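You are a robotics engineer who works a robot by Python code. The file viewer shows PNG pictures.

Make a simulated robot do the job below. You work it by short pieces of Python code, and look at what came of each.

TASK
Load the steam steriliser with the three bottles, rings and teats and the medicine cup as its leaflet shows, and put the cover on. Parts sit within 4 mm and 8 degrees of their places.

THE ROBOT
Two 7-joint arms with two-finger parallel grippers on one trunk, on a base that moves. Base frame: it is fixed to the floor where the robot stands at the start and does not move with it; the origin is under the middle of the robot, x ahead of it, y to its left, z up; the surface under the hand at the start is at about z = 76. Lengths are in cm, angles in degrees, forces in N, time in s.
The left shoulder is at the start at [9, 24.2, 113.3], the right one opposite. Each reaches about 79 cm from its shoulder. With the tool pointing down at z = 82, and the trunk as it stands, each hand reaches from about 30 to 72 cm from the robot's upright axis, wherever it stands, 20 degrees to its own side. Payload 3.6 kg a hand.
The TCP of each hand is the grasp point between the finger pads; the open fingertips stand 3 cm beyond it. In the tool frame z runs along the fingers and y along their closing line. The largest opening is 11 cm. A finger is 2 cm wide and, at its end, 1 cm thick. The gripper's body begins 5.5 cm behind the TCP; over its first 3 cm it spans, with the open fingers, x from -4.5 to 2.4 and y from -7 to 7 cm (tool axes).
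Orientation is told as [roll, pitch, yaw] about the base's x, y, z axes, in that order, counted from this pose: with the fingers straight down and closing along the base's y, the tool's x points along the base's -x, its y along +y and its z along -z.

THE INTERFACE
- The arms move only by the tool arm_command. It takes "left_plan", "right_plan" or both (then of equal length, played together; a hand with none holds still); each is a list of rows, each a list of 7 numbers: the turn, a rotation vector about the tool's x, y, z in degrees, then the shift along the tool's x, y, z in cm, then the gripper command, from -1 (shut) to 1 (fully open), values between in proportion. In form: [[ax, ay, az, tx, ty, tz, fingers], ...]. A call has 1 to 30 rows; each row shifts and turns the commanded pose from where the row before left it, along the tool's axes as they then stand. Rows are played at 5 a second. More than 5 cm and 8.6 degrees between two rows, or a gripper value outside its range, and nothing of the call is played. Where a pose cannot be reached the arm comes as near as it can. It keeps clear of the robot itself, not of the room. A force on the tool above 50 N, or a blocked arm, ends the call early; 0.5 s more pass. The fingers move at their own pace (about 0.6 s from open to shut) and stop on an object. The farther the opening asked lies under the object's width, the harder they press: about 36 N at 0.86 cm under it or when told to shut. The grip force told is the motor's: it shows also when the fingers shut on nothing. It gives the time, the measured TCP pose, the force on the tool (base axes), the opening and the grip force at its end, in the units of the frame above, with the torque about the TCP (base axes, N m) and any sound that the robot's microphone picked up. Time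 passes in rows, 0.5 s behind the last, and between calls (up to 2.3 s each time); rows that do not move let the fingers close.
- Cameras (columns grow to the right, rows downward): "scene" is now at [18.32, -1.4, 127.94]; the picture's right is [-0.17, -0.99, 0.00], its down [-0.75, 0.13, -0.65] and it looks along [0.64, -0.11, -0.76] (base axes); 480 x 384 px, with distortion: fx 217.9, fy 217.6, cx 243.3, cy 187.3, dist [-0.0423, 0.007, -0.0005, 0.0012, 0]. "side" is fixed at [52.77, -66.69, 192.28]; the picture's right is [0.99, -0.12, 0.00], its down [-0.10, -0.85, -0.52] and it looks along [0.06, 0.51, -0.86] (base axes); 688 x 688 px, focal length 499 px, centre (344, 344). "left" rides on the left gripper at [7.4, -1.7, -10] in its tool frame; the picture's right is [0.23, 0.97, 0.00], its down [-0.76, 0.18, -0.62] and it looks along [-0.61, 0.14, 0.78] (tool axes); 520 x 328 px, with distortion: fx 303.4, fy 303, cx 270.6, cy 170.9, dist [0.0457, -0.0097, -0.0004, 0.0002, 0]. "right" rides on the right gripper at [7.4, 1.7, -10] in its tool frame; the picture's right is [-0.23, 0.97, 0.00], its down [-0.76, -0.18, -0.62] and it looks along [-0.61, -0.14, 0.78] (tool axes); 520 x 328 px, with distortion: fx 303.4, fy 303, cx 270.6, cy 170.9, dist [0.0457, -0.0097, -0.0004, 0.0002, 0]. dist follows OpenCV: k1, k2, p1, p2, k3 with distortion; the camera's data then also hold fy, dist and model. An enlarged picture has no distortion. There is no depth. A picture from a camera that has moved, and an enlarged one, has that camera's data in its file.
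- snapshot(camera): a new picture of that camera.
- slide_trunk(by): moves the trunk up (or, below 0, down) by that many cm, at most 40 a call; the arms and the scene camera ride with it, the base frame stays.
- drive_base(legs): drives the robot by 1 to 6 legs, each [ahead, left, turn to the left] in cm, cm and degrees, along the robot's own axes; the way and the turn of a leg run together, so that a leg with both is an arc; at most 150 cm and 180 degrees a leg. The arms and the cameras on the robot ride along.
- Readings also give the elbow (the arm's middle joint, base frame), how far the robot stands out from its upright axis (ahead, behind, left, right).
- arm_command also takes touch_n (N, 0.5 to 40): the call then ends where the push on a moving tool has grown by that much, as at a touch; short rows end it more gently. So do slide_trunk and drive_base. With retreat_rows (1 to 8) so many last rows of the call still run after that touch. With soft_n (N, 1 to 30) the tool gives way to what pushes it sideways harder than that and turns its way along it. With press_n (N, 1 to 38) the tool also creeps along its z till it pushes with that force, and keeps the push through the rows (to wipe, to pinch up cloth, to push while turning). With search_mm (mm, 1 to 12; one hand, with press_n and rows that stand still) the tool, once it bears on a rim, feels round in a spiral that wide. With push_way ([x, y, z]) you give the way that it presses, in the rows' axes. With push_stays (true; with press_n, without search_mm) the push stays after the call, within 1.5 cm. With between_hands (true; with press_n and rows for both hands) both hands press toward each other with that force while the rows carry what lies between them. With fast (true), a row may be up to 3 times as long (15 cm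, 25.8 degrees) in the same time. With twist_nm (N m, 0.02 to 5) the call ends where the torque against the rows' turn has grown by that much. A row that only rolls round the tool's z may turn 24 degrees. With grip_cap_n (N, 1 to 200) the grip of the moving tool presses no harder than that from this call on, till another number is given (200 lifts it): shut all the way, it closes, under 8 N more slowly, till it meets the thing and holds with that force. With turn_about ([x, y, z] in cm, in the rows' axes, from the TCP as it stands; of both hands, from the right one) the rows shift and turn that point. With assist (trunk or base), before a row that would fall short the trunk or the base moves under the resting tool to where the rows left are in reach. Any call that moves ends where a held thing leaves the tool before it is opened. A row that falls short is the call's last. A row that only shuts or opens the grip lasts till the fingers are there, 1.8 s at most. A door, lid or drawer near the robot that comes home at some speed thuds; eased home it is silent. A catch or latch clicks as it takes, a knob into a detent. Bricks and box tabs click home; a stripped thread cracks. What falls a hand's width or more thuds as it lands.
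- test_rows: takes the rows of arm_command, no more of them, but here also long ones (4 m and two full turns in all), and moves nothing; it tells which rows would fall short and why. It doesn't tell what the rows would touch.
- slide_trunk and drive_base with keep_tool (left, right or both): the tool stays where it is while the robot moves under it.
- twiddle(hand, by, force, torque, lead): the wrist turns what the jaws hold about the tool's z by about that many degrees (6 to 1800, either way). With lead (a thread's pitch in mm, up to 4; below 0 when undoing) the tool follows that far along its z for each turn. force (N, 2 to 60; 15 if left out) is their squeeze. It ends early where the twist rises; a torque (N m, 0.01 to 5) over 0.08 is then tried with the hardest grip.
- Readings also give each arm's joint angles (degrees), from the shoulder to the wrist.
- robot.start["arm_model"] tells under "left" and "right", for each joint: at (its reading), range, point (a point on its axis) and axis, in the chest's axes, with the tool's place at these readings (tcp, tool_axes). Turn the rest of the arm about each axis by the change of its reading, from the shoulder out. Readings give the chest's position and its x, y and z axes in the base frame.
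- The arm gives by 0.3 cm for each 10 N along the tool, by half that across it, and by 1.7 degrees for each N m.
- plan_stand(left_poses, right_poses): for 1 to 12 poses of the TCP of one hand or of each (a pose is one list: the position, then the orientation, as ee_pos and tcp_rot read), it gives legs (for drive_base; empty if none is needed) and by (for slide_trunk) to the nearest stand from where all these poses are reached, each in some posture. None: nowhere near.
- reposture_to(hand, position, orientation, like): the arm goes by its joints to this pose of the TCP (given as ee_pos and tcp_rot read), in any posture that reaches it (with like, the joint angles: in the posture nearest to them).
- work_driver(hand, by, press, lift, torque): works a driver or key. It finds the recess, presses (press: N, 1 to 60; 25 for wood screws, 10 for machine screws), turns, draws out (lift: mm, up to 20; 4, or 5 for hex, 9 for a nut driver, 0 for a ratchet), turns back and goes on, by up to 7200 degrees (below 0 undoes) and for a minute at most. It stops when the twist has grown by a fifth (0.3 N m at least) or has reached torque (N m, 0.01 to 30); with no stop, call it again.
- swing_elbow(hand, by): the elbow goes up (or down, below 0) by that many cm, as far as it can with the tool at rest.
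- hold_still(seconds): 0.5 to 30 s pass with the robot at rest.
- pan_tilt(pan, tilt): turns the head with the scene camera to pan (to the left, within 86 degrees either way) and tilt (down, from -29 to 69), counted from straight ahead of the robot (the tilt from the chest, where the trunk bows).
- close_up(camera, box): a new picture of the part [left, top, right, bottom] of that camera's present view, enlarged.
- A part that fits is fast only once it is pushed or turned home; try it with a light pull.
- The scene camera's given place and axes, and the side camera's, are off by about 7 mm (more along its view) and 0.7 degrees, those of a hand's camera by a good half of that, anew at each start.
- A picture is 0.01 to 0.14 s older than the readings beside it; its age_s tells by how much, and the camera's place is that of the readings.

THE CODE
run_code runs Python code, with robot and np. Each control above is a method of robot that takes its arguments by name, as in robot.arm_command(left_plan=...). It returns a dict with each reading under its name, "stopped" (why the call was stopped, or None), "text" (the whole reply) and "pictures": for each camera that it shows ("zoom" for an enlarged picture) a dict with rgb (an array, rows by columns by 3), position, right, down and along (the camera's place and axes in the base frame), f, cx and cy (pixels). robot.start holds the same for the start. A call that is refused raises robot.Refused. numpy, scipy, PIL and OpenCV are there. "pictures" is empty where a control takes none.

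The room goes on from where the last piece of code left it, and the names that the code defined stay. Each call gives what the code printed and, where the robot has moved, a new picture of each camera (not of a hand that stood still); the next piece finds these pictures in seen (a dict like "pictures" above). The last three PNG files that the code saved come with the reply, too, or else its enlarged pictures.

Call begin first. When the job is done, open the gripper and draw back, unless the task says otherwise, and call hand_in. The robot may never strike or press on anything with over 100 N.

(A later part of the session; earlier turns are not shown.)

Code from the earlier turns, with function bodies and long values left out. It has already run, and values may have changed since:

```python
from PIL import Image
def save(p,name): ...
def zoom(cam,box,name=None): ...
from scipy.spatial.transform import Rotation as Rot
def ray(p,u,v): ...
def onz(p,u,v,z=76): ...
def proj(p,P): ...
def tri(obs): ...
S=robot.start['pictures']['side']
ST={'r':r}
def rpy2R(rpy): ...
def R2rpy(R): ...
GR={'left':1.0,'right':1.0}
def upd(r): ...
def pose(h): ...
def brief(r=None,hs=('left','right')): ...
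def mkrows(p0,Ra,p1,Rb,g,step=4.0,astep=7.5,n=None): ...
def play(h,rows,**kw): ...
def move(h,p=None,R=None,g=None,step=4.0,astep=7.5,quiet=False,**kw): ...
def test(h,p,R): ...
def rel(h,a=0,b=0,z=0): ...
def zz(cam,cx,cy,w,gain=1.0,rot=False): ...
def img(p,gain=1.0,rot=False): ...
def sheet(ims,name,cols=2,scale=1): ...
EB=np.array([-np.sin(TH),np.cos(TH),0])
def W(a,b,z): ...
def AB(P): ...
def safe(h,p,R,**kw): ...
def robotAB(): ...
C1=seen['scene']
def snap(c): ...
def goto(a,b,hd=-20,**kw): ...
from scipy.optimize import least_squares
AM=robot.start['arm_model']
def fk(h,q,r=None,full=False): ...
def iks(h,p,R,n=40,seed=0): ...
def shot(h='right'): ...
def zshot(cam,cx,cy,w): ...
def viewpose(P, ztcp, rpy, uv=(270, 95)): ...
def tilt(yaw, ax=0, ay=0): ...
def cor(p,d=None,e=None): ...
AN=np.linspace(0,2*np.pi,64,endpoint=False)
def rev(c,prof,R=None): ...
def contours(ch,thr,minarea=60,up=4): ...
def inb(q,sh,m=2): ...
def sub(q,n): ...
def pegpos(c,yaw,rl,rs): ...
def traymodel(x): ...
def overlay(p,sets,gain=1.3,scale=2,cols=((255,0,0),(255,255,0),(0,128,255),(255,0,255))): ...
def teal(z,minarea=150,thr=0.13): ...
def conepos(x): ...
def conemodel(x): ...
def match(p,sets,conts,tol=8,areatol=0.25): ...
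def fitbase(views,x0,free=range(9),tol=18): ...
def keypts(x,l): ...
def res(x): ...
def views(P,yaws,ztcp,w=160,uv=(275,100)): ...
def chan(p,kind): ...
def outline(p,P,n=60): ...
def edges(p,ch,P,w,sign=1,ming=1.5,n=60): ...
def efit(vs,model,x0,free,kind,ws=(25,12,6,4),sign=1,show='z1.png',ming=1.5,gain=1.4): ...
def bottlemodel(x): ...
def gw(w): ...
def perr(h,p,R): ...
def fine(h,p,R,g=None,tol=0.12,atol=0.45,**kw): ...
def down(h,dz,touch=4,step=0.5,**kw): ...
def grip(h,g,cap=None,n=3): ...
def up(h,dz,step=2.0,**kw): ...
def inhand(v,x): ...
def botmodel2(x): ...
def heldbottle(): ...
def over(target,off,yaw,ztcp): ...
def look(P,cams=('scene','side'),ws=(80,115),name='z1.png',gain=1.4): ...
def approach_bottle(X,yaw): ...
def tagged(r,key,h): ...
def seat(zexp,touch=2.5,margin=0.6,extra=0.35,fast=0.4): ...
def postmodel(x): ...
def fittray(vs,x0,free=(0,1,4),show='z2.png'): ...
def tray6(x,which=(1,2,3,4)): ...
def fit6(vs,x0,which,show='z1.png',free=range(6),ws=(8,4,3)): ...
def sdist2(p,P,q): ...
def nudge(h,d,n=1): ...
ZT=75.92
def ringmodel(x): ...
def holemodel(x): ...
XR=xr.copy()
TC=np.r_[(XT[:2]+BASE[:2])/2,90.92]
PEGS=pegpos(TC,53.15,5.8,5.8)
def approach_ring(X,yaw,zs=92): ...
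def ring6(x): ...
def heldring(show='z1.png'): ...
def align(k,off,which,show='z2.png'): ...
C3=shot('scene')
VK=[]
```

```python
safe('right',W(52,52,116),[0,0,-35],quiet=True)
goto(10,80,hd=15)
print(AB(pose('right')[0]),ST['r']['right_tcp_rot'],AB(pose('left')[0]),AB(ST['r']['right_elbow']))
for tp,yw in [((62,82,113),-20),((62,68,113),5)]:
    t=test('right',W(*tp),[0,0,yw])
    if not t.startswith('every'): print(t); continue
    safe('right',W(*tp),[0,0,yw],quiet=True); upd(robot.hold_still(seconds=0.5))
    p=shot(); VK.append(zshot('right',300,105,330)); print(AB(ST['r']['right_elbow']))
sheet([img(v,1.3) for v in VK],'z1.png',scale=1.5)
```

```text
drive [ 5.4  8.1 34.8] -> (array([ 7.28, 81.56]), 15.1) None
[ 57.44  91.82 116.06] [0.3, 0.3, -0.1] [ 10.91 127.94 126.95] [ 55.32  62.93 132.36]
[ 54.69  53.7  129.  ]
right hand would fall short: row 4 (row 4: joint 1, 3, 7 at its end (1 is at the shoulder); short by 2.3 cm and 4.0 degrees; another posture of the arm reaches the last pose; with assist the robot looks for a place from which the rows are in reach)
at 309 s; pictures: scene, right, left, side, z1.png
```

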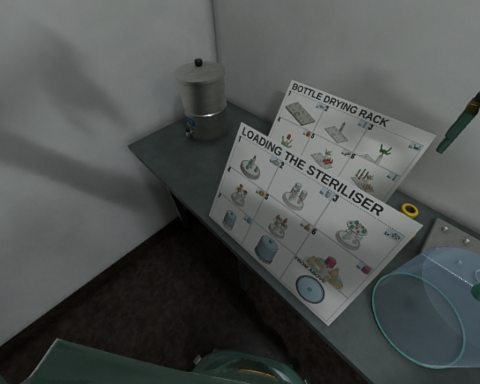

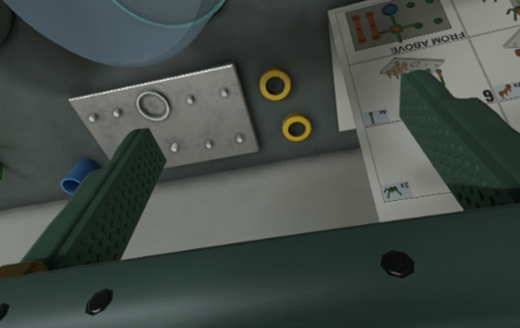

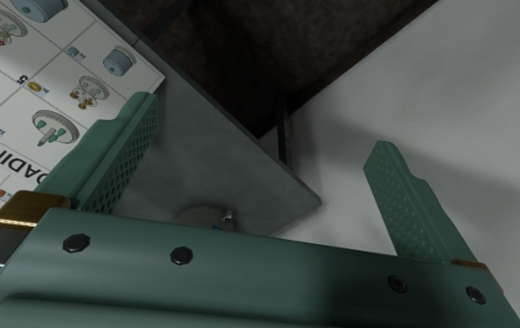

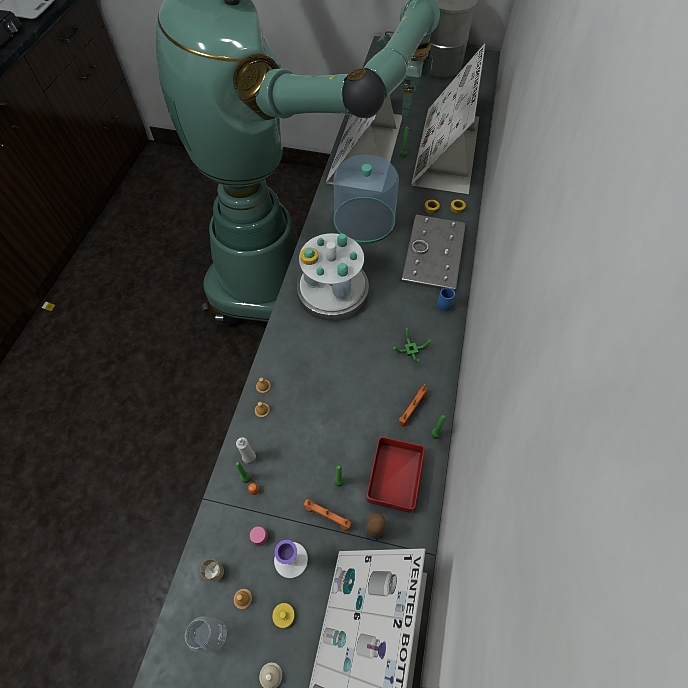

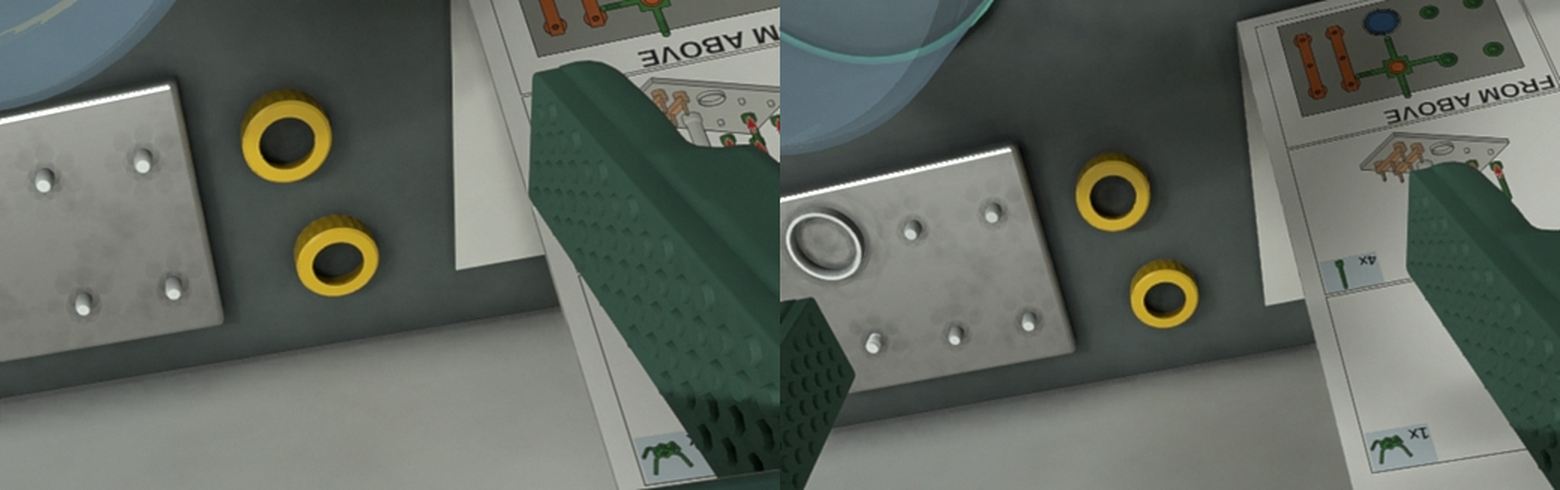

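```python
C4=seen['scene']; Sx=seen['side']
XR2=efit(VK,ringmodel,np.r_[W(73,80,ZT),XR[3:]],[0,1],'yellow',ws=(20,10,4),show=None)
XR3=efit(VK,ringmodel,np.r_[W(81,82,ZT),XR[3:]],[0,1],'yellow',ws=(20,10,4),show=None)
k0,k1=cor(VK[0]),cor(VK[1])
def t2(n,a,b):
    X,e=tri([(k0,a[0]/1.5,a[1]/1.5),(k1,(b[0]-780)/1.5,b[1]/1.5)]); print(n,AB(X),e)
t2('foot corner',(456,269),(1265,305)); t2('rack corner',(222,322),(1074,350)); t2('rack corner2',(175,80),(1014,146)); t2('panel corner',(648,483),(1372,472))
print('foot corner',AB(onz(k0,456/1.5,269/1.5,76.2)),'front',AB(onz(k1,(1238-780)/1.5,21/1.5,76.5)))
print('wall base',AB(onz(k0,200/1.5,362/1.5,ZT)),AB(onz(k0,500/1.5,316/1.5,ZT)))
for n,a,b in [('leaf2 top',(437,135),(229.5,94)),('leaf1 top',(423,225),(224,162))]:
    X,e=tri([(C4,*a),(C3,*b)]); print(n,AB(X),e)
X,e=tri([(C4,437,135),(C3,229.5,94),(S,475,123),(C1,175,139)]); print('leaf2 top',AB(X),e)
for z in (85,90,95,100,102): print(z,AB(onz(k1,(1354-780)/1.5,488/1.5,z)))
```

```text
fit [73.66 79.91 75.92] [2.34 1.85] median px 0.76 n 120
fit [81.85 81.84 75.92] [2.34 1.85] median px 0.76 n 120
foot corner [85.07 89.01 75.51] [0.11, 0.11]
rack corner [85.38 74.35 76.24] [0.13, 0.13]
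rack corner2 [69.25 74.63 76.65] [0.03, 0.03]
panel corner [79.04 89.95 99.54] [0.06, 0.06]
foot corner [84.7 88.8 76.2] front [65.34 89.08 76.5 ]
wall base [88.66 72.29 75.92] [89.1  91.52 75.92]
leaf2 top [ 81.91  88.33 101.89] [0.44, 0.44]
leaf1 top [ 52.7   83.03 102.11] [0.34, 0.34]
leaf2 top [ 79.9   88.19 102.58] [0.77, 0.37, 0.27, 0.8]
85 [95.58 92.83 85.  ]
90 [90.15 91.58 90.  ]
95 [84.71 90.33 95.  ]
100 [ 79.27  89.08 100.  ]
102 [ 77.1   88.58 102.  ]
at 309 s; pictures: none, as the robot has not moved
```

```python
def cyl(a,b,r,z0,z1):
    P=[W(a+rr*np.cos(t),b+rr*np.sin(t),z1) for rr in np.arange(0,r+.01,r/max(1,int(r))) for t in AN]
    P+=[W(a+r*np.cos(t),b+r*np.sin(t),z) for z in np.arange(z0,z1,1.) for t in AN]; return np.array(P)
def board(a0,a1,b0,b1): return np.array([W(a0+(a1-a0)*s,b,76+26.5*s) for s in np.linspace(0,1,45) for b in np.arange(b0,b1,0.7)])
OBS={'cover':np.vstack([cyl(52.9,69.9,9.9,76,95.5),cyl(52.9,69.9,1.5,95,98.5)]),'leaf1':board(36.6,52.7,83,125),'leaf2':board(65.3,81,88.8,130),
     'ster':np.vstack([cyl(50.08,40.05,8.7,76,94),cyl(50.08,40.05,1.3,94,96)]),'wall':np.array([W(88.7,b,z) for b in np.arange(55,100,.7) for z in np.arange(76,125,.7)])}
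BOX=[((-2.4,2.4),(-7,7),(-12.5,-5.5)),((-4.5,-2.4),(-2.5,2.5),(-13,-5.5)),((5.2,10.8),(-0.6,4.2),(-13.5,-8.3)),((-1,1),(-5.2,5.2),(-5.5,3))]
def clear(q=None,T=None,skip=(),verbose=True):
    q=ST['r']['right_joint angles'] if q is None else q
    p,R,pts=fk('right',q,full=True)
    if T is not None: p,R=T
    sh,el,wr=pts[1],pts[3],pts[5]; out={}
    def seg(P,A,B):
        t=np.clip((P-A)@(B-A)/((B-A)@(B-A)),0,1); return np.linalg.norm(P-(A+t[:,None]*(B-A)),axis=1).min()
    for k,P in OBS.items():
        if k in skip: continue
        d={'upper':seg(P,sh,el)-6.5,'fore':seg(P,el,wr)-5.5,'wrist':seg(P,wr,p-R[:,2]*13)-5.5}
        Q=(P-p)@R
        for nm,bx in zip(('body','block','cam','fingers'),BOX):
            bx=np.array(bx); d[nm]=np.linalg.norm(np.maximum(0,np.maximum(bx[:,0]-Q,Q-bx[:,1])),axis=1).min()
        m=min(d,key=d.get); out[k]=(m,round(float(d[m]),1))
    if verbose: print('  clear',{k:v for k,v in out.items() if v[1]<9},'elbow',AB(el))
    return min(v[1] for v in out.values())
def iknear(p,R,q0):
    rg=np.array(AM['right']['range']); q0=np.clip(q0,rg[:,0]+.01,rg[:,1]-.01)
    def f(q):
        pp,RR=fk('right',q); return np.r_[pp-p,Rot.from_matrix(RR@R.T).as_rotvec()*30,0.002*(q-q0)]
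    s=least_squares(f,q0,bounds=(rg[:,0],rg[:,1]),max_nfev=60); return s.x,np.linalg.norm(s.fun[:6])
clear()
P=XR2[:3]; q=np.array(ST['r']['right_joint angles']); print(q)
for z in (110,100,90,79.3):
    q,e=iknear(np.r_[P[:2],z],rpy2R([0,0,-25]),q); print(z,np.round(q),round(e,2)); clear(q)
p0,Ra=pose('right'); Rb=rpy2R([0,0,-25])
rows=mkrows(p0,Ra,np.r_[P[:2],110],Rb,1)+mkrows(np.r_[P[:2],110],Rb,np.r_[P[:2],79.3],Rb,1)
print(robot.test_rows(right_plan=rows)['text'])
```

```text
clear {} elbow [ 54.59  54.08 128.78]
[ 135.3   58.  -112.3  106.3 -107.3  115.  -138.1]
110 [ 128.   53. -117.   80. -109.  111. -153.] 0.0
  clear {'leaf2': ('fingers', 8.3)} elbow [ 56.05  56.98 127.6 ]
100 [ 116.   56. -115.   84. -108.   97. -144.] 0.0
  clear {'leaf2': ('fingers', 4.4)} elbow [ 57.    56.61 123.18]
90 [ 103.   54. -115.   81. -108.   83. -138.] 0.0
  clear {'cover': ('cam', 5.3), 'leaf2': ('body', 2.1)} elbow [ 57.72  57.8  118.73]
79.3 [  88.   48. -113.   70. -105.   69. -137.] 0.0
  clear {'cover': ('fore', 4.3), 'leaf2': ('body', 1.7)} elbow [ 57.86  60.68 113.08]
every row is in reach
at 309 s; pictures: scene, side
```

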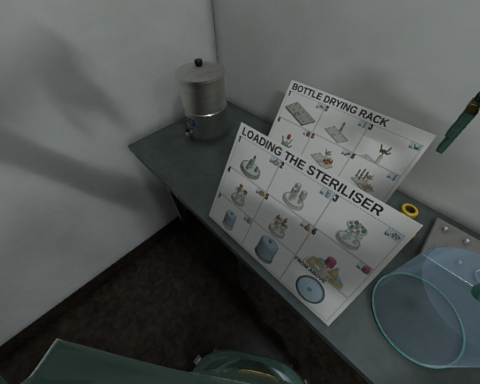

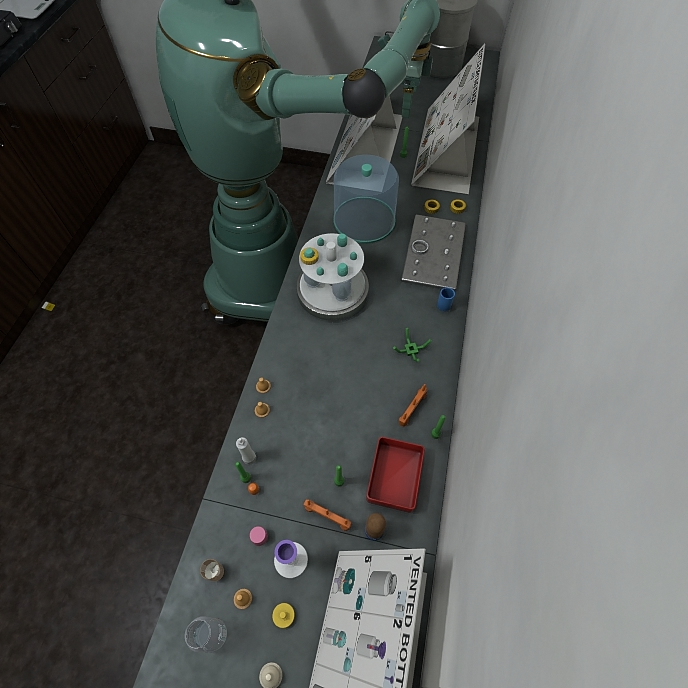

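```python
def yawto(p,y0,y1,g=None):
    n=int(np.ceil(abs(y1-y0)/90))
    for i in range(1,n+1): safe('right',p,[0,0,y0+(y1-y0)*i/n],g=g,quiet=True)
yawto(W(66,76,113),-20,-290,g=gw(6.2))
P=XR2[:3]; yaw=-290
for z in (110,102,95,89):
    q,e=iknear(np.r_[P[:2],z],rpy2R([0,0,yaw]),np.array(ST['r']['right_joint angles']))
    if clear(q,verbose=False)<2: print('too tight',z); clear(q); break
    safe('right',np.r_[P[:2],z],[0,0,yaw],step=2,quiet=True); print(z,ST['r']['right_joint angles']); clear(T=pose('right'))
q,e=iknear(np.r_[P[:2],79.3],rpy2R([0,0,yaw]),np.array(ST['r']['right_joint angles'])); clear(q)
```

```text
110 [110.8, 55.4, -90.0, 79.8, -129.7, 127.1, 104.6]
  clear {'wall': ('body', 8.0)} elbow [ 57.07  57.02 123.09]
102 [99.0, 57.6, -86.4, 83.4, -128.4, 115.3, 112.3]
  clear {'leaf2': ('fingers', 7.8), 'wall': ('body', 8.0)} elbow [ 57.12  56.13 119.14]
95 [89.1, 57.7, -84.6, 83.7, -127.8, 105.1, 117.5]
  clear {'cover': ('body', 7.6), 'leaf2': ('block', 5.7), 'wall': ('body', 8.2)} elbow [ 56.92  55.96 115.96]
89 [83.7, 55.5, -86.6, 79.9, -125.5, 95.5, 121.1]
  clear {'cover': ('body', 5.8), 'leaf2': ('block', 4.4), 'wall': ('body', 8.0)} elbow [ 57.09  56.89 113.43]
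  clear {'cover': ('fore', 2.6), 'leaf2': ('wrist', 3.5), 'wall': ('body', 8.0)} elbow [ 56.5   59.08 108.78]
at 324 s; pictures: scene, right, side
```

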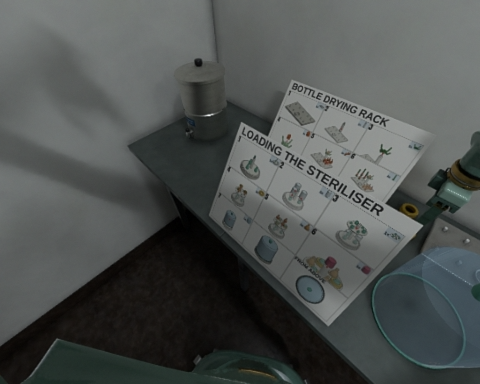

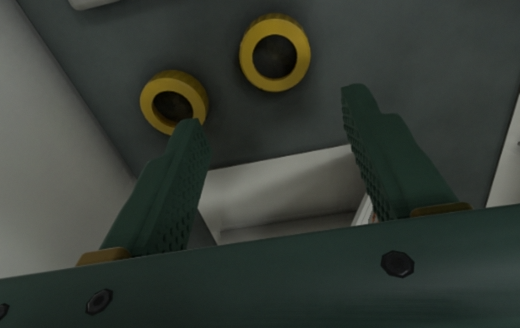

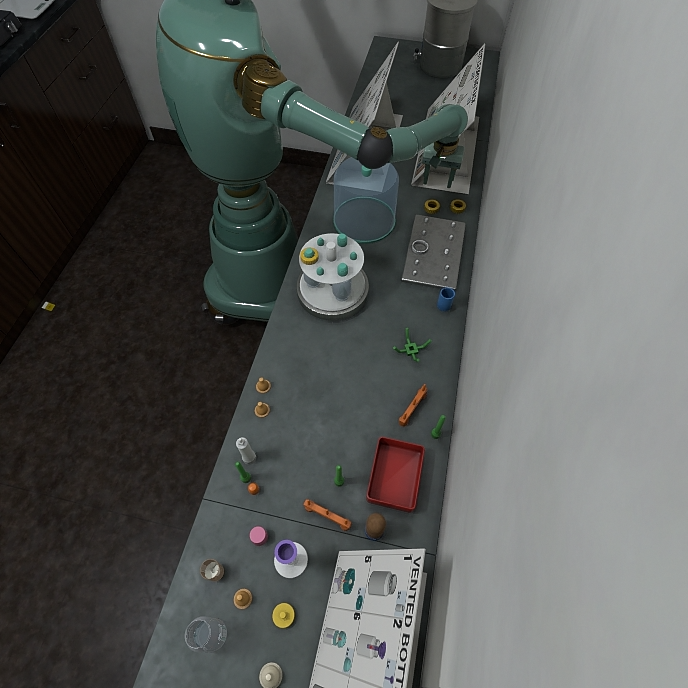

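```python
r=upd(robot.swing_elbow(hand='right',by=5)); brief(r,('right',)); clear(T=pose('right'))
q,e=iknear(np.r_[P[:2],79.3],rpy2R([0,0,yaw]),np.array(ST['r']['right_joint angles'])); clear(q)
fine('right',np.r_[P[:2],83.5],[0,0,yaw],step=1.5); clear(T=pose('right'))
v=zshot('right',270,90,260); x=efit([v],ringmodel,XR2,[0,1],'yellow',ws=(14,6,4),show='z1.png'); o=inhand(v,x); print('in tool',o)
q,e=iknear(np.r_[P[:2],79.3],rpy2R([0,0,yaw]),np.array(ST['r']['right_joint angles'])); clear(q)
```

```text
t 324.8 stopped: None base [34.74, 74.14, 15.0]
  right [96.58, 49.9, 89.06] [-0.1, -0.1, 69.7] F [0.3, -0.9, -0.5] T [0.02, 0.02, -0.02] w 6.2 g 0.1 q [100.7, 53.5, -113.9, 79.6, -107.5, 81.1, 126.8]
  clear {'cover': ('body', 5.9), 'leaf2': ('block', 4.4), 'wall': ('body', 8.0)} elbow [ 57.75  58.05 118.23]
  clear {'cover': ('fore', 4.3), 'leaf2': ('wrist', 3.5), 'wall': ('body', 8.0)} elbow [ 57.78  60.73 113.06]
at [73.75 79.72 83.56] [-0.5, -0.1, 70.2] err [-0.02  0.21 -0.06] [ 0.08  0.5  -0.2 ] w 6.2
  clear {'cover': ('body', 5.7), 'leaf2': ('wrist', 4.2), 'wall': ('body', 8.0)} elbow [ 57.8   59.07 115.48]
fit [73.55 79.86 75.92] [2.34 1.85] median px 0.27 n 60
in tool [-0.06  0.16  7.64]
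  clear {'cover': ('fore', 4.2), 'leaf2': ('wrist', 3.5), 'wall': ('body', 8.0)} elbow [ 57.74  60.7  112.98]
at 329 s; pictures: scene, right, side, z1.png
```

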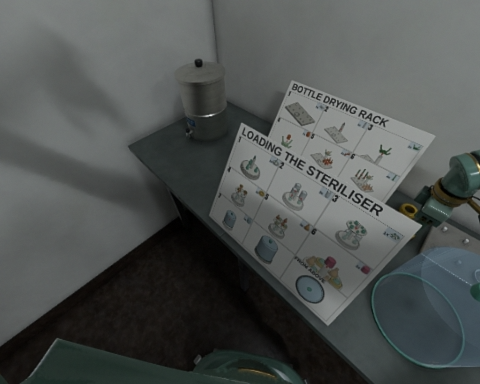

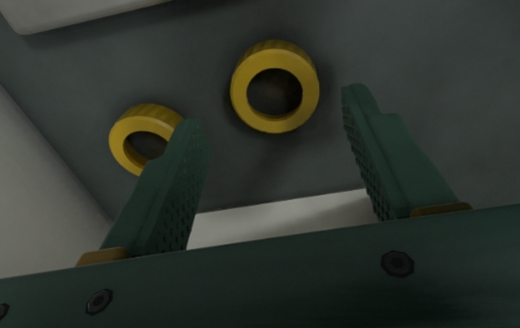

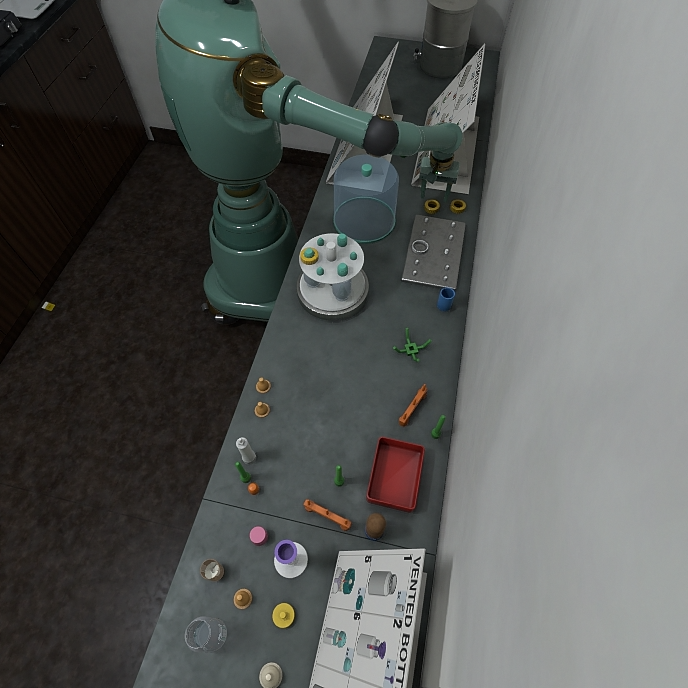

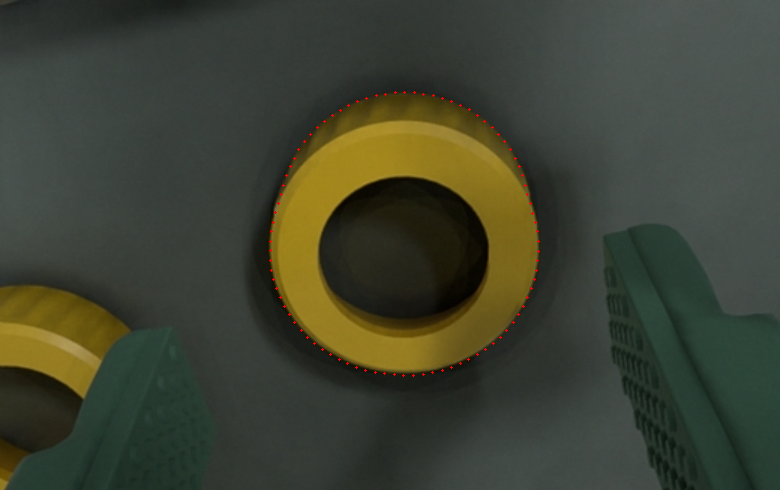

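```python
play('right',[[0,0,0,float(o[0]),float(o[1]),0,GR['right']]])
r=down('right',pose('right')[0][2]-79.35,touch=3,step=0.3); clear(T=pose('right'))
upd(robot.hold_still(seconds=0.5))
v=zshot('right',270,100,260); x=efit([v],ringmodel,x,[0,1],'yellow',ws=(14,6,4),show=None); o=inhand(v,x); print('in tool',o)
assert not r['stopped'] and np.hypot(o[0],o[1])<0.3
_=look(W(72,78,92),cams=('side',),ws=(170,),name='z2.png')
grip('right',-1,cap=12,n=3)
up('right',3,step=1.0); up('right',12,step=2); clear(T=pose('right')); up('right',18,step=2.5)
upd(robot.hold_still(seconds=0.5))
o=heldring()
```

```text
down 4.200000000000003 -> [73.59 79.94 79.4 ] F [0.2, -0.3, 0.0] stopped: None
  clear {'cover': ('fore', 4.2), 'leaf2': ('wrist', 3.5), 'wall': ('body', 8.2)} elbow [ 57.71  60.49 113.  ]
fit [73.49 79.81 75.92] [2.34 1.85] median px 0.78 n 58
in tool [0.13 0.07 3.34]
grip w 4.58 force 10.4 F [-0.3, -0.5, 0.2] None
t 337.3 stopped: None base [34.74, 74.14, 15.0]
  right [96.46, 49.87, 82.45] [-0.5, 0.1, 70.2] F [-0.5, 0.4, 0.9] T [0.0, -0.03, 0.01] w 4.58 g 10.6 q [91.0, 50.5, -111.8, 74.2, -107.8, 73.1, 128.4]
  >> right joints allow a turn about the tool's z of: [40.0, -300.0]
t 338.9 stopped: None base [34.74, 74.14, 15.0]
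  right [96.62, 49.83, 94.35] [-0.5, 0.0, 70.2] F [0.4, -0.5, -0.7] T [0.03, 0.01, -0.02] w 4.58 g 10.3 q [108.2, 55.6, -114.2, 83.4, -108.9, 88.7, 124.5]
  >> right joints allow a turn about the tool's z of: [50.0, -290.0]
  clear {'cover': ('body', 7.2), 'leaf2': ('block', 5.2), 'wall': ('body', 8.0)} elbow [ 57.36  56.96 120.77]
t 341.1 stopped: None base [34.74, 74.14, 15.0]
  right [96.6, 49.91, 112.5] [-0.5, 0.0, 70.3] F [0.4, -0.3, 0.7] T [-0.02, 0.02, -0.03] w 4.58 g 10.2 q [131.3, 52.0, -117.5, 78.3, -108.8, 114.1, 109.2]
  >> right joints allow a turn about the tool's z of: [60.0, -280.0]
fit [ 73.77  79.93 108.64] [0. 0.] median px 0.49 n 59
ring in tool [0.   0.02 3.68]
fit [ 73.73  79.74 110.81] [1.48] median px 0.21 n 54
hole in tool [0.2  0.04 1.5 ]
at 342 s; pictures: scene, right, side, z2.png, z1.png
```

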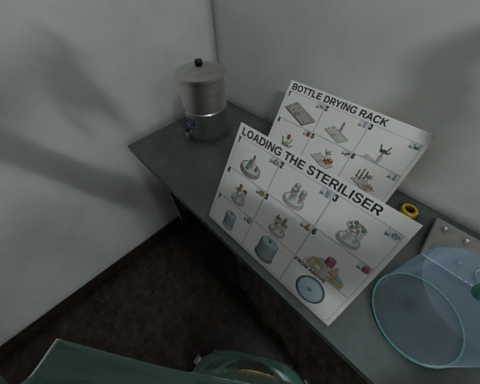

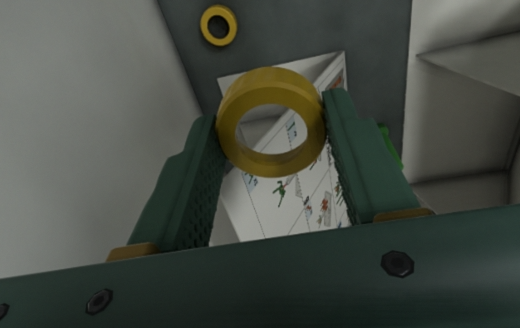

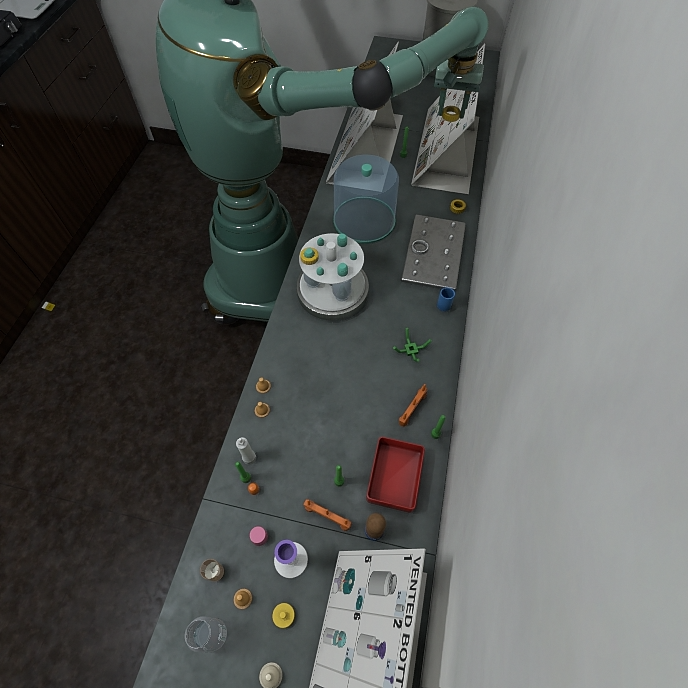

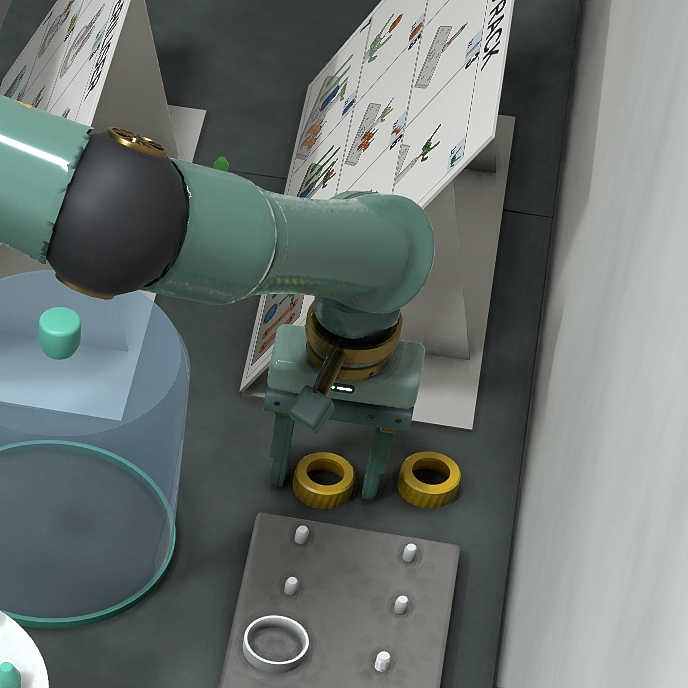

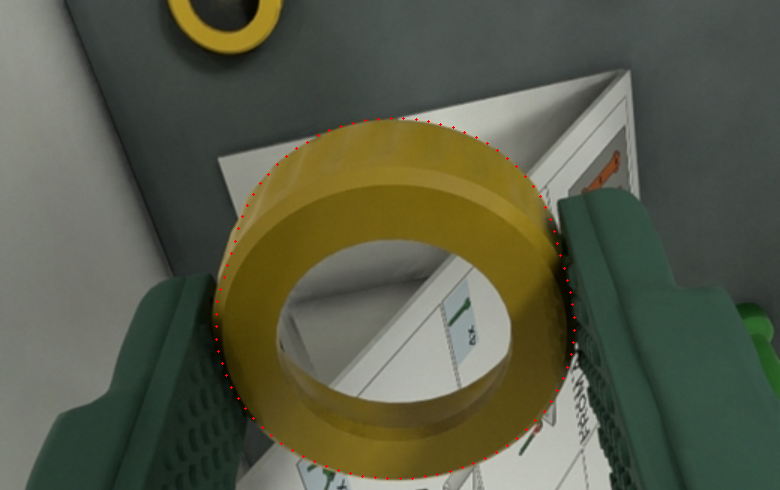

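```python
o=np.array([0.08,0.02,3.55])
yawto(W(62,62,112),-290,-200)
safe('right',W(54,48,110),[0,0,-127],step=3,quiet=True); clear(T=pose('right'),skip=('ster',))
yaw=-127
safe('right',over(PEGS[0],o,yaw,104),[0,0,yaw],step=2,quiet=True); clear(T=pose('right'),skip=('ster',))
fine('right',over(PEGS[0],o,yaw,98.3),[0,0,yaw],step=2); clear(T=pose('right'),skip=('ster',)); print(ST['r']['right_joint angles'])
d=align(0,o,(4,))
```

```text
clear {} elbow [ 30.41  34.26 119.63]
  clear {} elbow [ 25.46  34.26 116.8 ]
at [51.84 45.49 98.29] [-0.3, -0.1, -126.9] err [-0.1   0.05  0.01] [-0.1 -0.3 -0.1] w 4.58
  clear {} elbow [ 25.13  34.49 114.45]
[109.0, 134.6, -95.5, 127.7, -134.5, 118.6, -85.2]
tray [49.99 40.25 90.92] yaw 53.15 tilt [0. 0.] median px 0.61
target - part (base xy) [-0.08  0.04] height 3.7311309949072324
at 350 s; pictures: scene, right, side, z2.png
```

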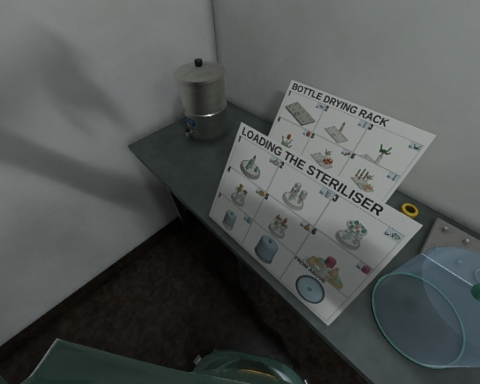

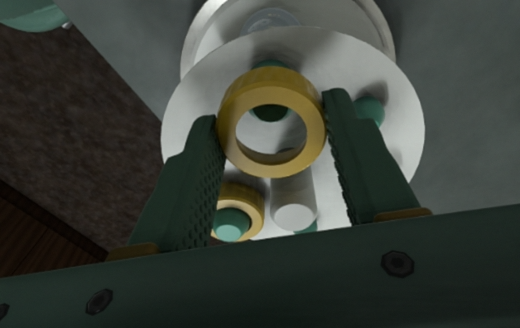

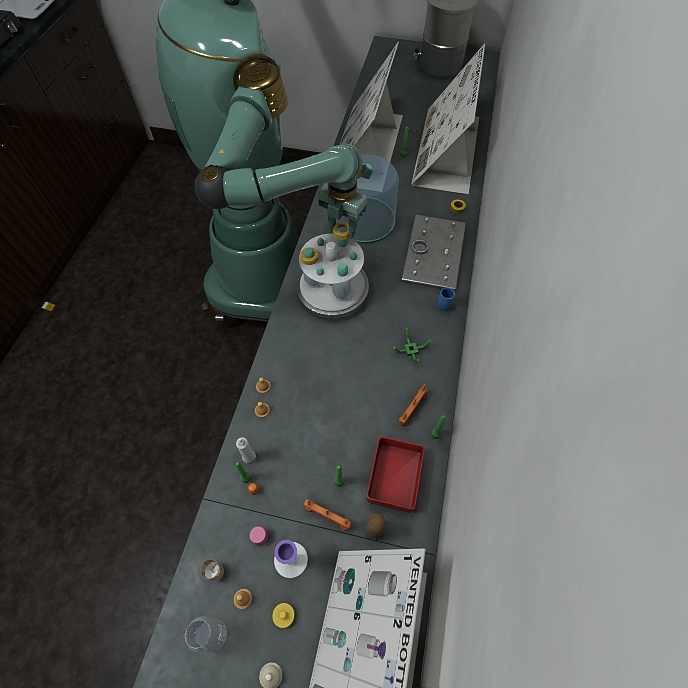

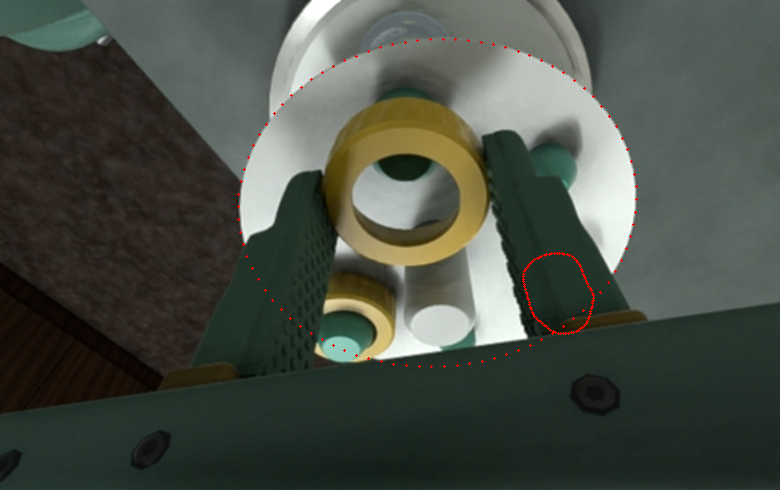

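```python
nudge('right',[d[0],d[1],0])
r=down('right',3.5,touch=2.5,step=0.2)
r=upd(robot.hold_still(seconds=0.5))
Image.fromarray(img(zshot('right',270,100,330),1.3)).save('z1.png')
assert pose('right')[0][2]<95.1
r=down('right',pose('right')[0][2]-94.42,touch=2,step=0.05)
grip('right',gw(5.7),n=3); up('right',5,step=1.0); up('right',11,step=3)
_=look(TC,cams=('side',),ws=(115,),name='z2.png')
# leaning approach to ring 3
for yw,tau in [(-330,20),(-325,20),(-335,20),(-330,15),(-330,25)]:
    R=tilt(yw,0,tau); 
    if R[:,2]@W(1,1,0)<0: R=tilt(yw,0,-tau); sg=-1
    else: sg=1
    tp=XR3[:3]+[0,0,1.15]-R[:,2]*2.2
    q,e=iknear(tp,R,np.array([91,50,-112,74,-108,73,160.])); print(yw,sg*tau,AB(tp),np.round(q),round(e,2)); clear(q)
    tips=np.array([[x,0,3] for x in(-1,1)])@R.T+tp; print('   tip z',tips[:,2])
```

```text
down 3.5 -> [51.62 45.54 94.87] F [-0.9, 0.0, 0.7] stopped: None
down 0.45999999999999375 -> [51.57 45.43 94.42] F [-0.1, 0.1, -0.4] stopped: None
grip w 5.68 force 0.0 F [0.0, 0.6, -0.4] None
t 360.1 stopped: None base [34.74, 74.14, 15.0]
  right [64.09, 25.09, 99.4] [-0.3, -0.1, -126.9] F [0.5, 0.2, 0.4] T [-0.04, 0.0, 0.0] w 5.68 g 0.1 q [106.3, 134.5, -93.2, 127.8, -132.2, 117.5, -84.3]
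  >> right joints allow a turn about the tool's z of: [280.0, -100.0]
t 361.4 stopped: None base [34.74, 74.14, 15.0]
  right [64.06, 25.0, 110.2] [-0.2, -0.1, -126.9] F [0.4, 0.4, -0.3] T [-0.02, -0.03, 0.0] w 5.68 g 0.1 q [94.9, 131.6, -67.1, 124.0, -125.8, 133.8, -93.1]
  >> right joints allow a turn about the tool's z of: [280.0, -90.0]
-330 -20 [81.37 81.26 79.14] [  79.   48. -100.   57.  -98.   49.  160.] 0.0
  clear {'cover': ('fore', 3.7), 'leaf2': ('body', 4.3), 'wall': ('body', 1.8)} elbow [ 57.01  60.41 110.36]
   tip z [76.66 75.98]
-325 -20 [81.42 81.22 79.14] [ 78.  47. -99.  55. -95.  50. 151.] 0.0
  clear {'cover': ('fore', 3.8), 'leaf2': ('body', 4.8), 'wall': ('body', 1.3)} elbow [ 56.96  60.55 110.13]
   tip z [76.66 75.98]
-335 -20 [81.32 81.3  79.14] [  79.   48. -101.   58. -101.   49.  169.] 0.0
  clear {'cover': ('fore', 3.6), 'leaf2': ('body', 3.8), 'wall': ('body', 2.2)} elbow [ 57.05  60.37 110.55]
   tip z [76.66 75.98]
-330 -15 [81.49 81.4  79.2 ] [  80.   44. -101.   51.  -98.   56.  156.] 0.0
  clear {'cover': ('fore', 4.3), 'leaf2': ('body', 3.7), 'wall': ('body', 1.3)} elbow [ 57.28  62.46 110.39]
   tip z [76.56 76.04]
-330 -25 [81.26 81.12 79.06] [ 77.  51. -99.  61. -98.  42. 164.] 0.0
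  clear {'cover': ('fore', 2.9), 'leaf2': ('body', 4.8), 'wall': ('fingers', 2.1)} elbow [ 56.62  58.69 110.2 ]
   tip z [76.77 75.92]
at 361 s; pictures: scene, right, side, z1.png, z2.png
```

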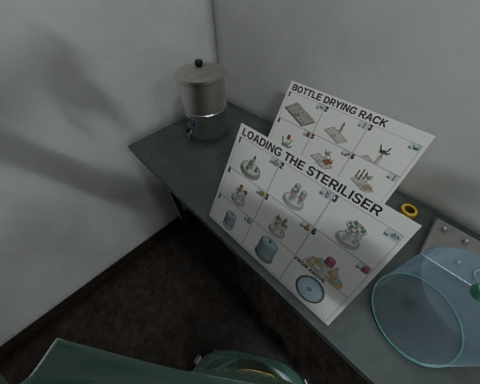

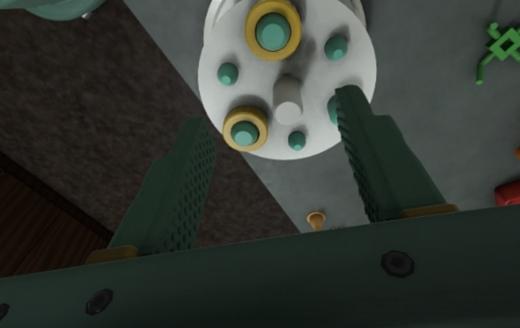

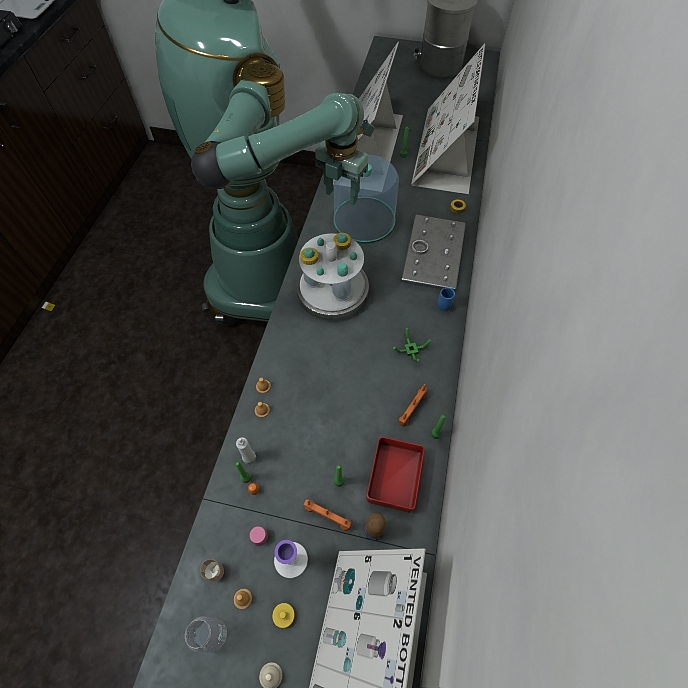

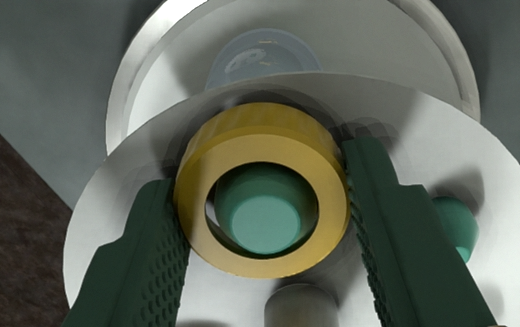

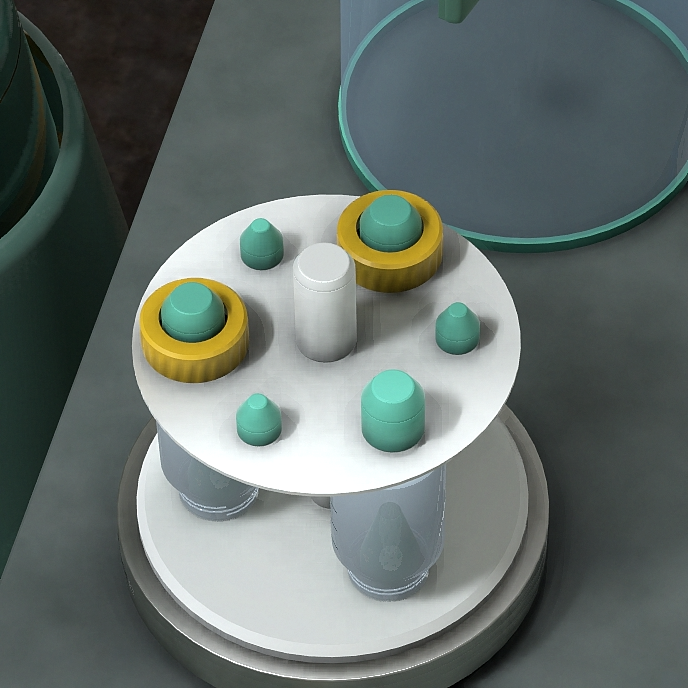

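```python
move('right',g=gw(6.2),quiet=True)
safe('right',W(60,60,112),[0,0,-180],quiet=True)
yawto(W(66,74,112),-180,-310)
Rg=tilt(-331,0,-18)
TG=XR3[:3]+[0,0,1.42]-Rg[:,2]*2.15
print(AB(TG),(np.array([[x,0,3] for x in(-1,1)])@Rg.T+TG)[:,2])
for back in (32,24,17,11):
    tp=TG-Rg[:,2]*back
    q,e=iknear(tp,Rg,np.array(ST['r']['right_joint angles']))
    if clear(q,verbose=False)<1.8: print('too tight',back); clear(q); break
    safe('right',tp,Rg,step=2,quiet=True); print(back,ST['r']['right_joint angles']); clear(T=pose('right'))
q,e=iknear(TG,Rg,np.array(ST['r']['right_joint angles'])); print(np.round(q),e); clear(q)
```

```text
[81.42 81.33 79.38] [76.84 76.22]
32 [86.6, 71.9, -56.9, 94.4, -132.3, 114.9, 148.3]
  clear {'wall': ('body', 8.0)} elbow [ 53.62  48.81 117.32]
24 [75.0, 69.6, -56.2, 92.6, -130.5, 100.8, 154.4]
  clear {'wall': ('body', 6.5)} elbow [ 53.85  49.57 114.48]
17 [68.7, 64.1, -56.9, 86.7, -131.7, 92.4, 157.2]
  clear {'cover': ('cam', 5.9), 'leaf2': ('fingers', 6.5), 'wall': ('body', 5.1)} elbow [ 54.55  51.75 111.75]
11 [63.6, 58.9, -56.9, 79.6, -132.6, 84.3, 157.7]
  clear {'cover': ('cam', 4.5), 'leaf2': ('body', 5.6), 'wall': ('body', 3.8)} elbow [ 54.75  53.78 109.12]
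[  60.   44.  -57.   56. -132.   71.  152.] 0.0007293146120895862
  clear {'cover': ('fore', 0.8), 'leaf2': ('body', 3.9), 'wall': ('body', 1.7)} elbow [ 54.82  60.4  104.4 ]
at 374 s; pictures: scene, right, side
```

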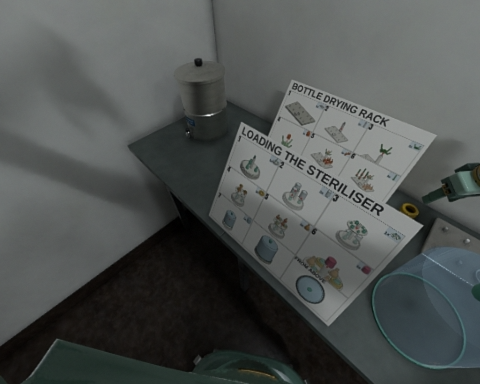

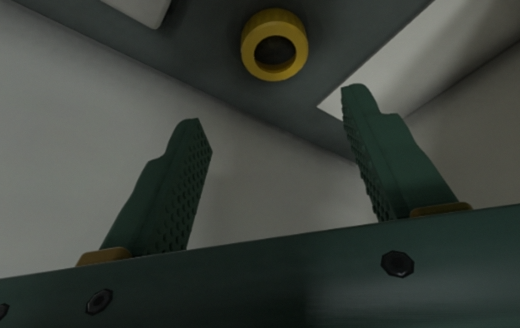

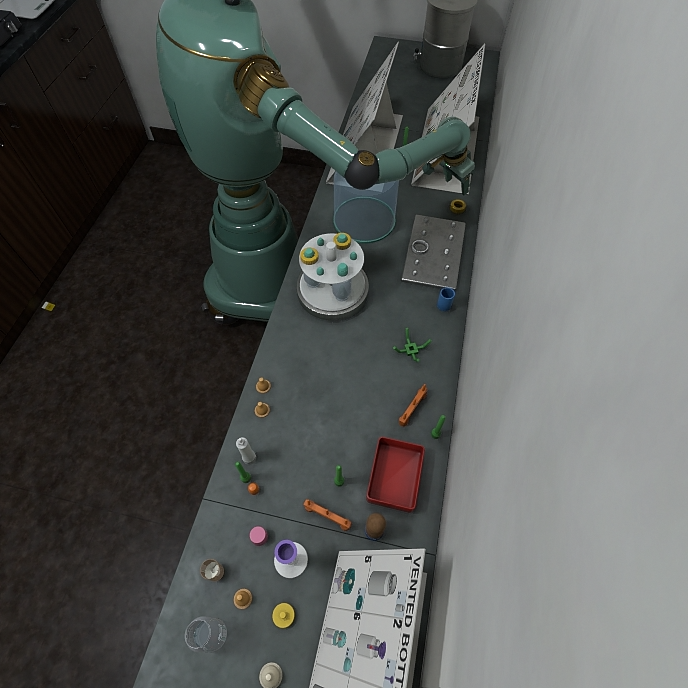

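```python
r=upd(robot.swing_elbow(hand='right',by=8)); brief(r,('right',)); clear(T=pose('right'))
q,e=iknear(TG,Rg,np.array(ST['r']['right_joint angles'])); print(np.round(q),e); c=clear(q)
print(test('right',TG,Rg))
upd(robot.hold_still(seconds=0.5))
v=zshot('right',270,80,260); x=efit([v],ringmodel,XR3,[0,1],'yellow',ws=(14,6,4),show='z1.png')
XR3[:2]=(XR3[:2]+x[:2])/2
```

```text
t 375.8 stopped: None base [34.74, 74.14, 15.0]
  right [101.4, 46.79, 89.83] [-0.4, -18.2, 29.3] F [-1.0, 0.0, -0.5] T [0.02, 0.0, 0.02] w 6.19 g 0.1 q [98.1, 61.1, -109.1, 79.6, -105.1, 61.8, 167.9]
  clear {'cover': ('cam', 4.6), 'leaf2': ('body', 5.6), 'wall': ('body', 3.8)} elbow [ 56.39  54.28 117.12]
[  82.   47. -104.   56.  -96.   51.  161.] 0.0009703983809627682
  clear {'cover': ('fore', 4.3), 'leaf2': ('body', 3.9), 'wall': ('body', 1.7)} elbow [ 57.31  61.14 110.84]
every row is in reach
fit [81.73 81.91 75.92] [2.34 1.85] median px 0.47 n 60
at 376 s; pictures: scene, side, z1.png
```

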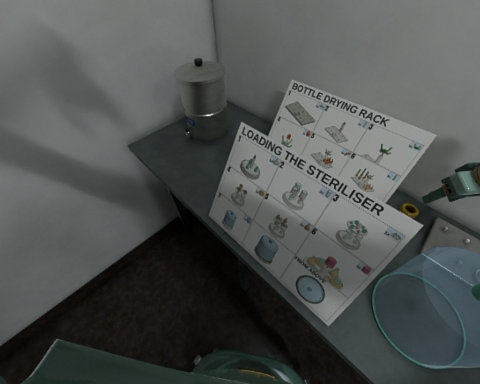

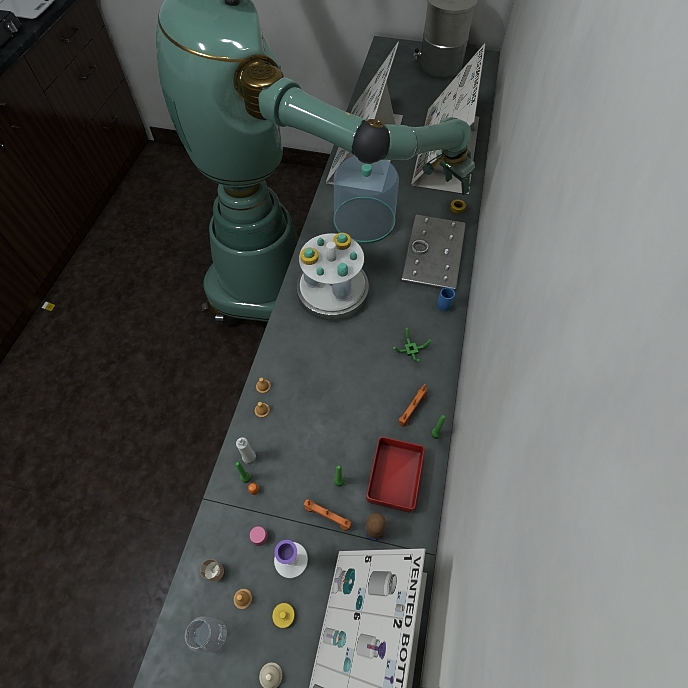

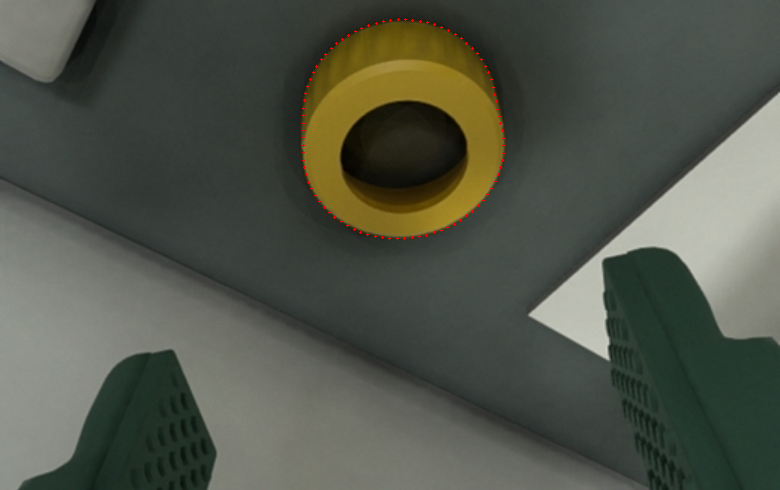

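```python
TG=XR3[:3]+[0,0,1.45]-Rg[:,2]*2.15
r=move('right',TG-Rg[:,2]*3.5,Rg,step=0.5,touch_n=3); clear(T=pose('right')); assert not r['stopped']
upd(robot.hold_still(seconds=0.5))
v=zshot('right',270,90,260); x=efit([v],ringmodel,XR3,[0,1],'yellow',ws=(14,6,4),show=None)
tp,R=v['T']; dd=(x[:3]+[0,0,1.45]-Rg[:,2]*2.15)-tp; print('to go in tool',R.T@dd,'rot err',perr('right',tp,Rg)[1])
p0,R_=pose('right'); lat=R.T@dd
play('right',[[0,0,0,float(lat[0]),float(lat[1]),0,GR['right']]])
n=12; r=play('right',[[0,0,0,0,0,float(lat[2])/n,GR['right']]]*n,touch_n=2.5); brief(r,('right',)); clear(T=pose('right'))
upd(robot.hold_still(seconds=0.5))
v=zshot('right',270,100,260); x=efit([v],ringmodel,x,[0,1],'yellow',ws=(14,6,4)); print('in tool',inhand(v,x),'want',Rg.T@(XR3[:3]-TG))
_=look(W(76,79,88),cams=('side',),ws=(150,),name='z2.png')
```

```text
t 379.7 stopped: None base [34.74, 74.14, 15.0]
  right [103.35, 48.02, 82.7] [0.2, -17.9, 28.8] F [0.1, -0.1, -0.3] T [-0.04, 0.0, 0.0] w 6.19 g 0.0 q [87.0, 52.5, -106.1, 66.0, -99.9, 53.7, 165.3]
  >> right joints allow a turn about the tool's z of: [0.0, -330.0]
  clear {'cover': ('cam', 5.5), 'leaf2': ('body', 4.0), 'wall': ('body', 2.3)} elbow [ 57.32  58.51 113.16]
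fit [81.7  81.86 75.92] [2.34 1.85] median px 1.02 n 60
to go in tool [ 0.04 -0.05  3.46] rot err [-0.12 -0.18  0.04]
t 383.3 stopped: None base [34.74, 74.14, 15.0]
  right [104.27, 48.67, 79.51] [0.3, -17.9, 28.9] F [-0.1, 0.4, -0.3] T [0.0, -0.03, -0.02] w 6.19 g 0.0 q [81.9, 47.4, -104.2, 57.1, -96.4, 51.1, 161.3]
  >> right joints allow a turn about the tool's z of: [10.0, -330.0]
  clear {'cover': ('fore', 4.2), 'leaf2': ('body', 3.8), 'wall': ('body', 1.7)} elbow [ 57.3   60.94 110.88]
fit [81.57 81.76 75.92] [2.34 1.85] median px 1.11 n 60
in tool [ 0.46 -0.03  3.42] want [0.45 0.   3.53]
at 384 s; pictures: scene, right, side, z1.png, z2.png
```

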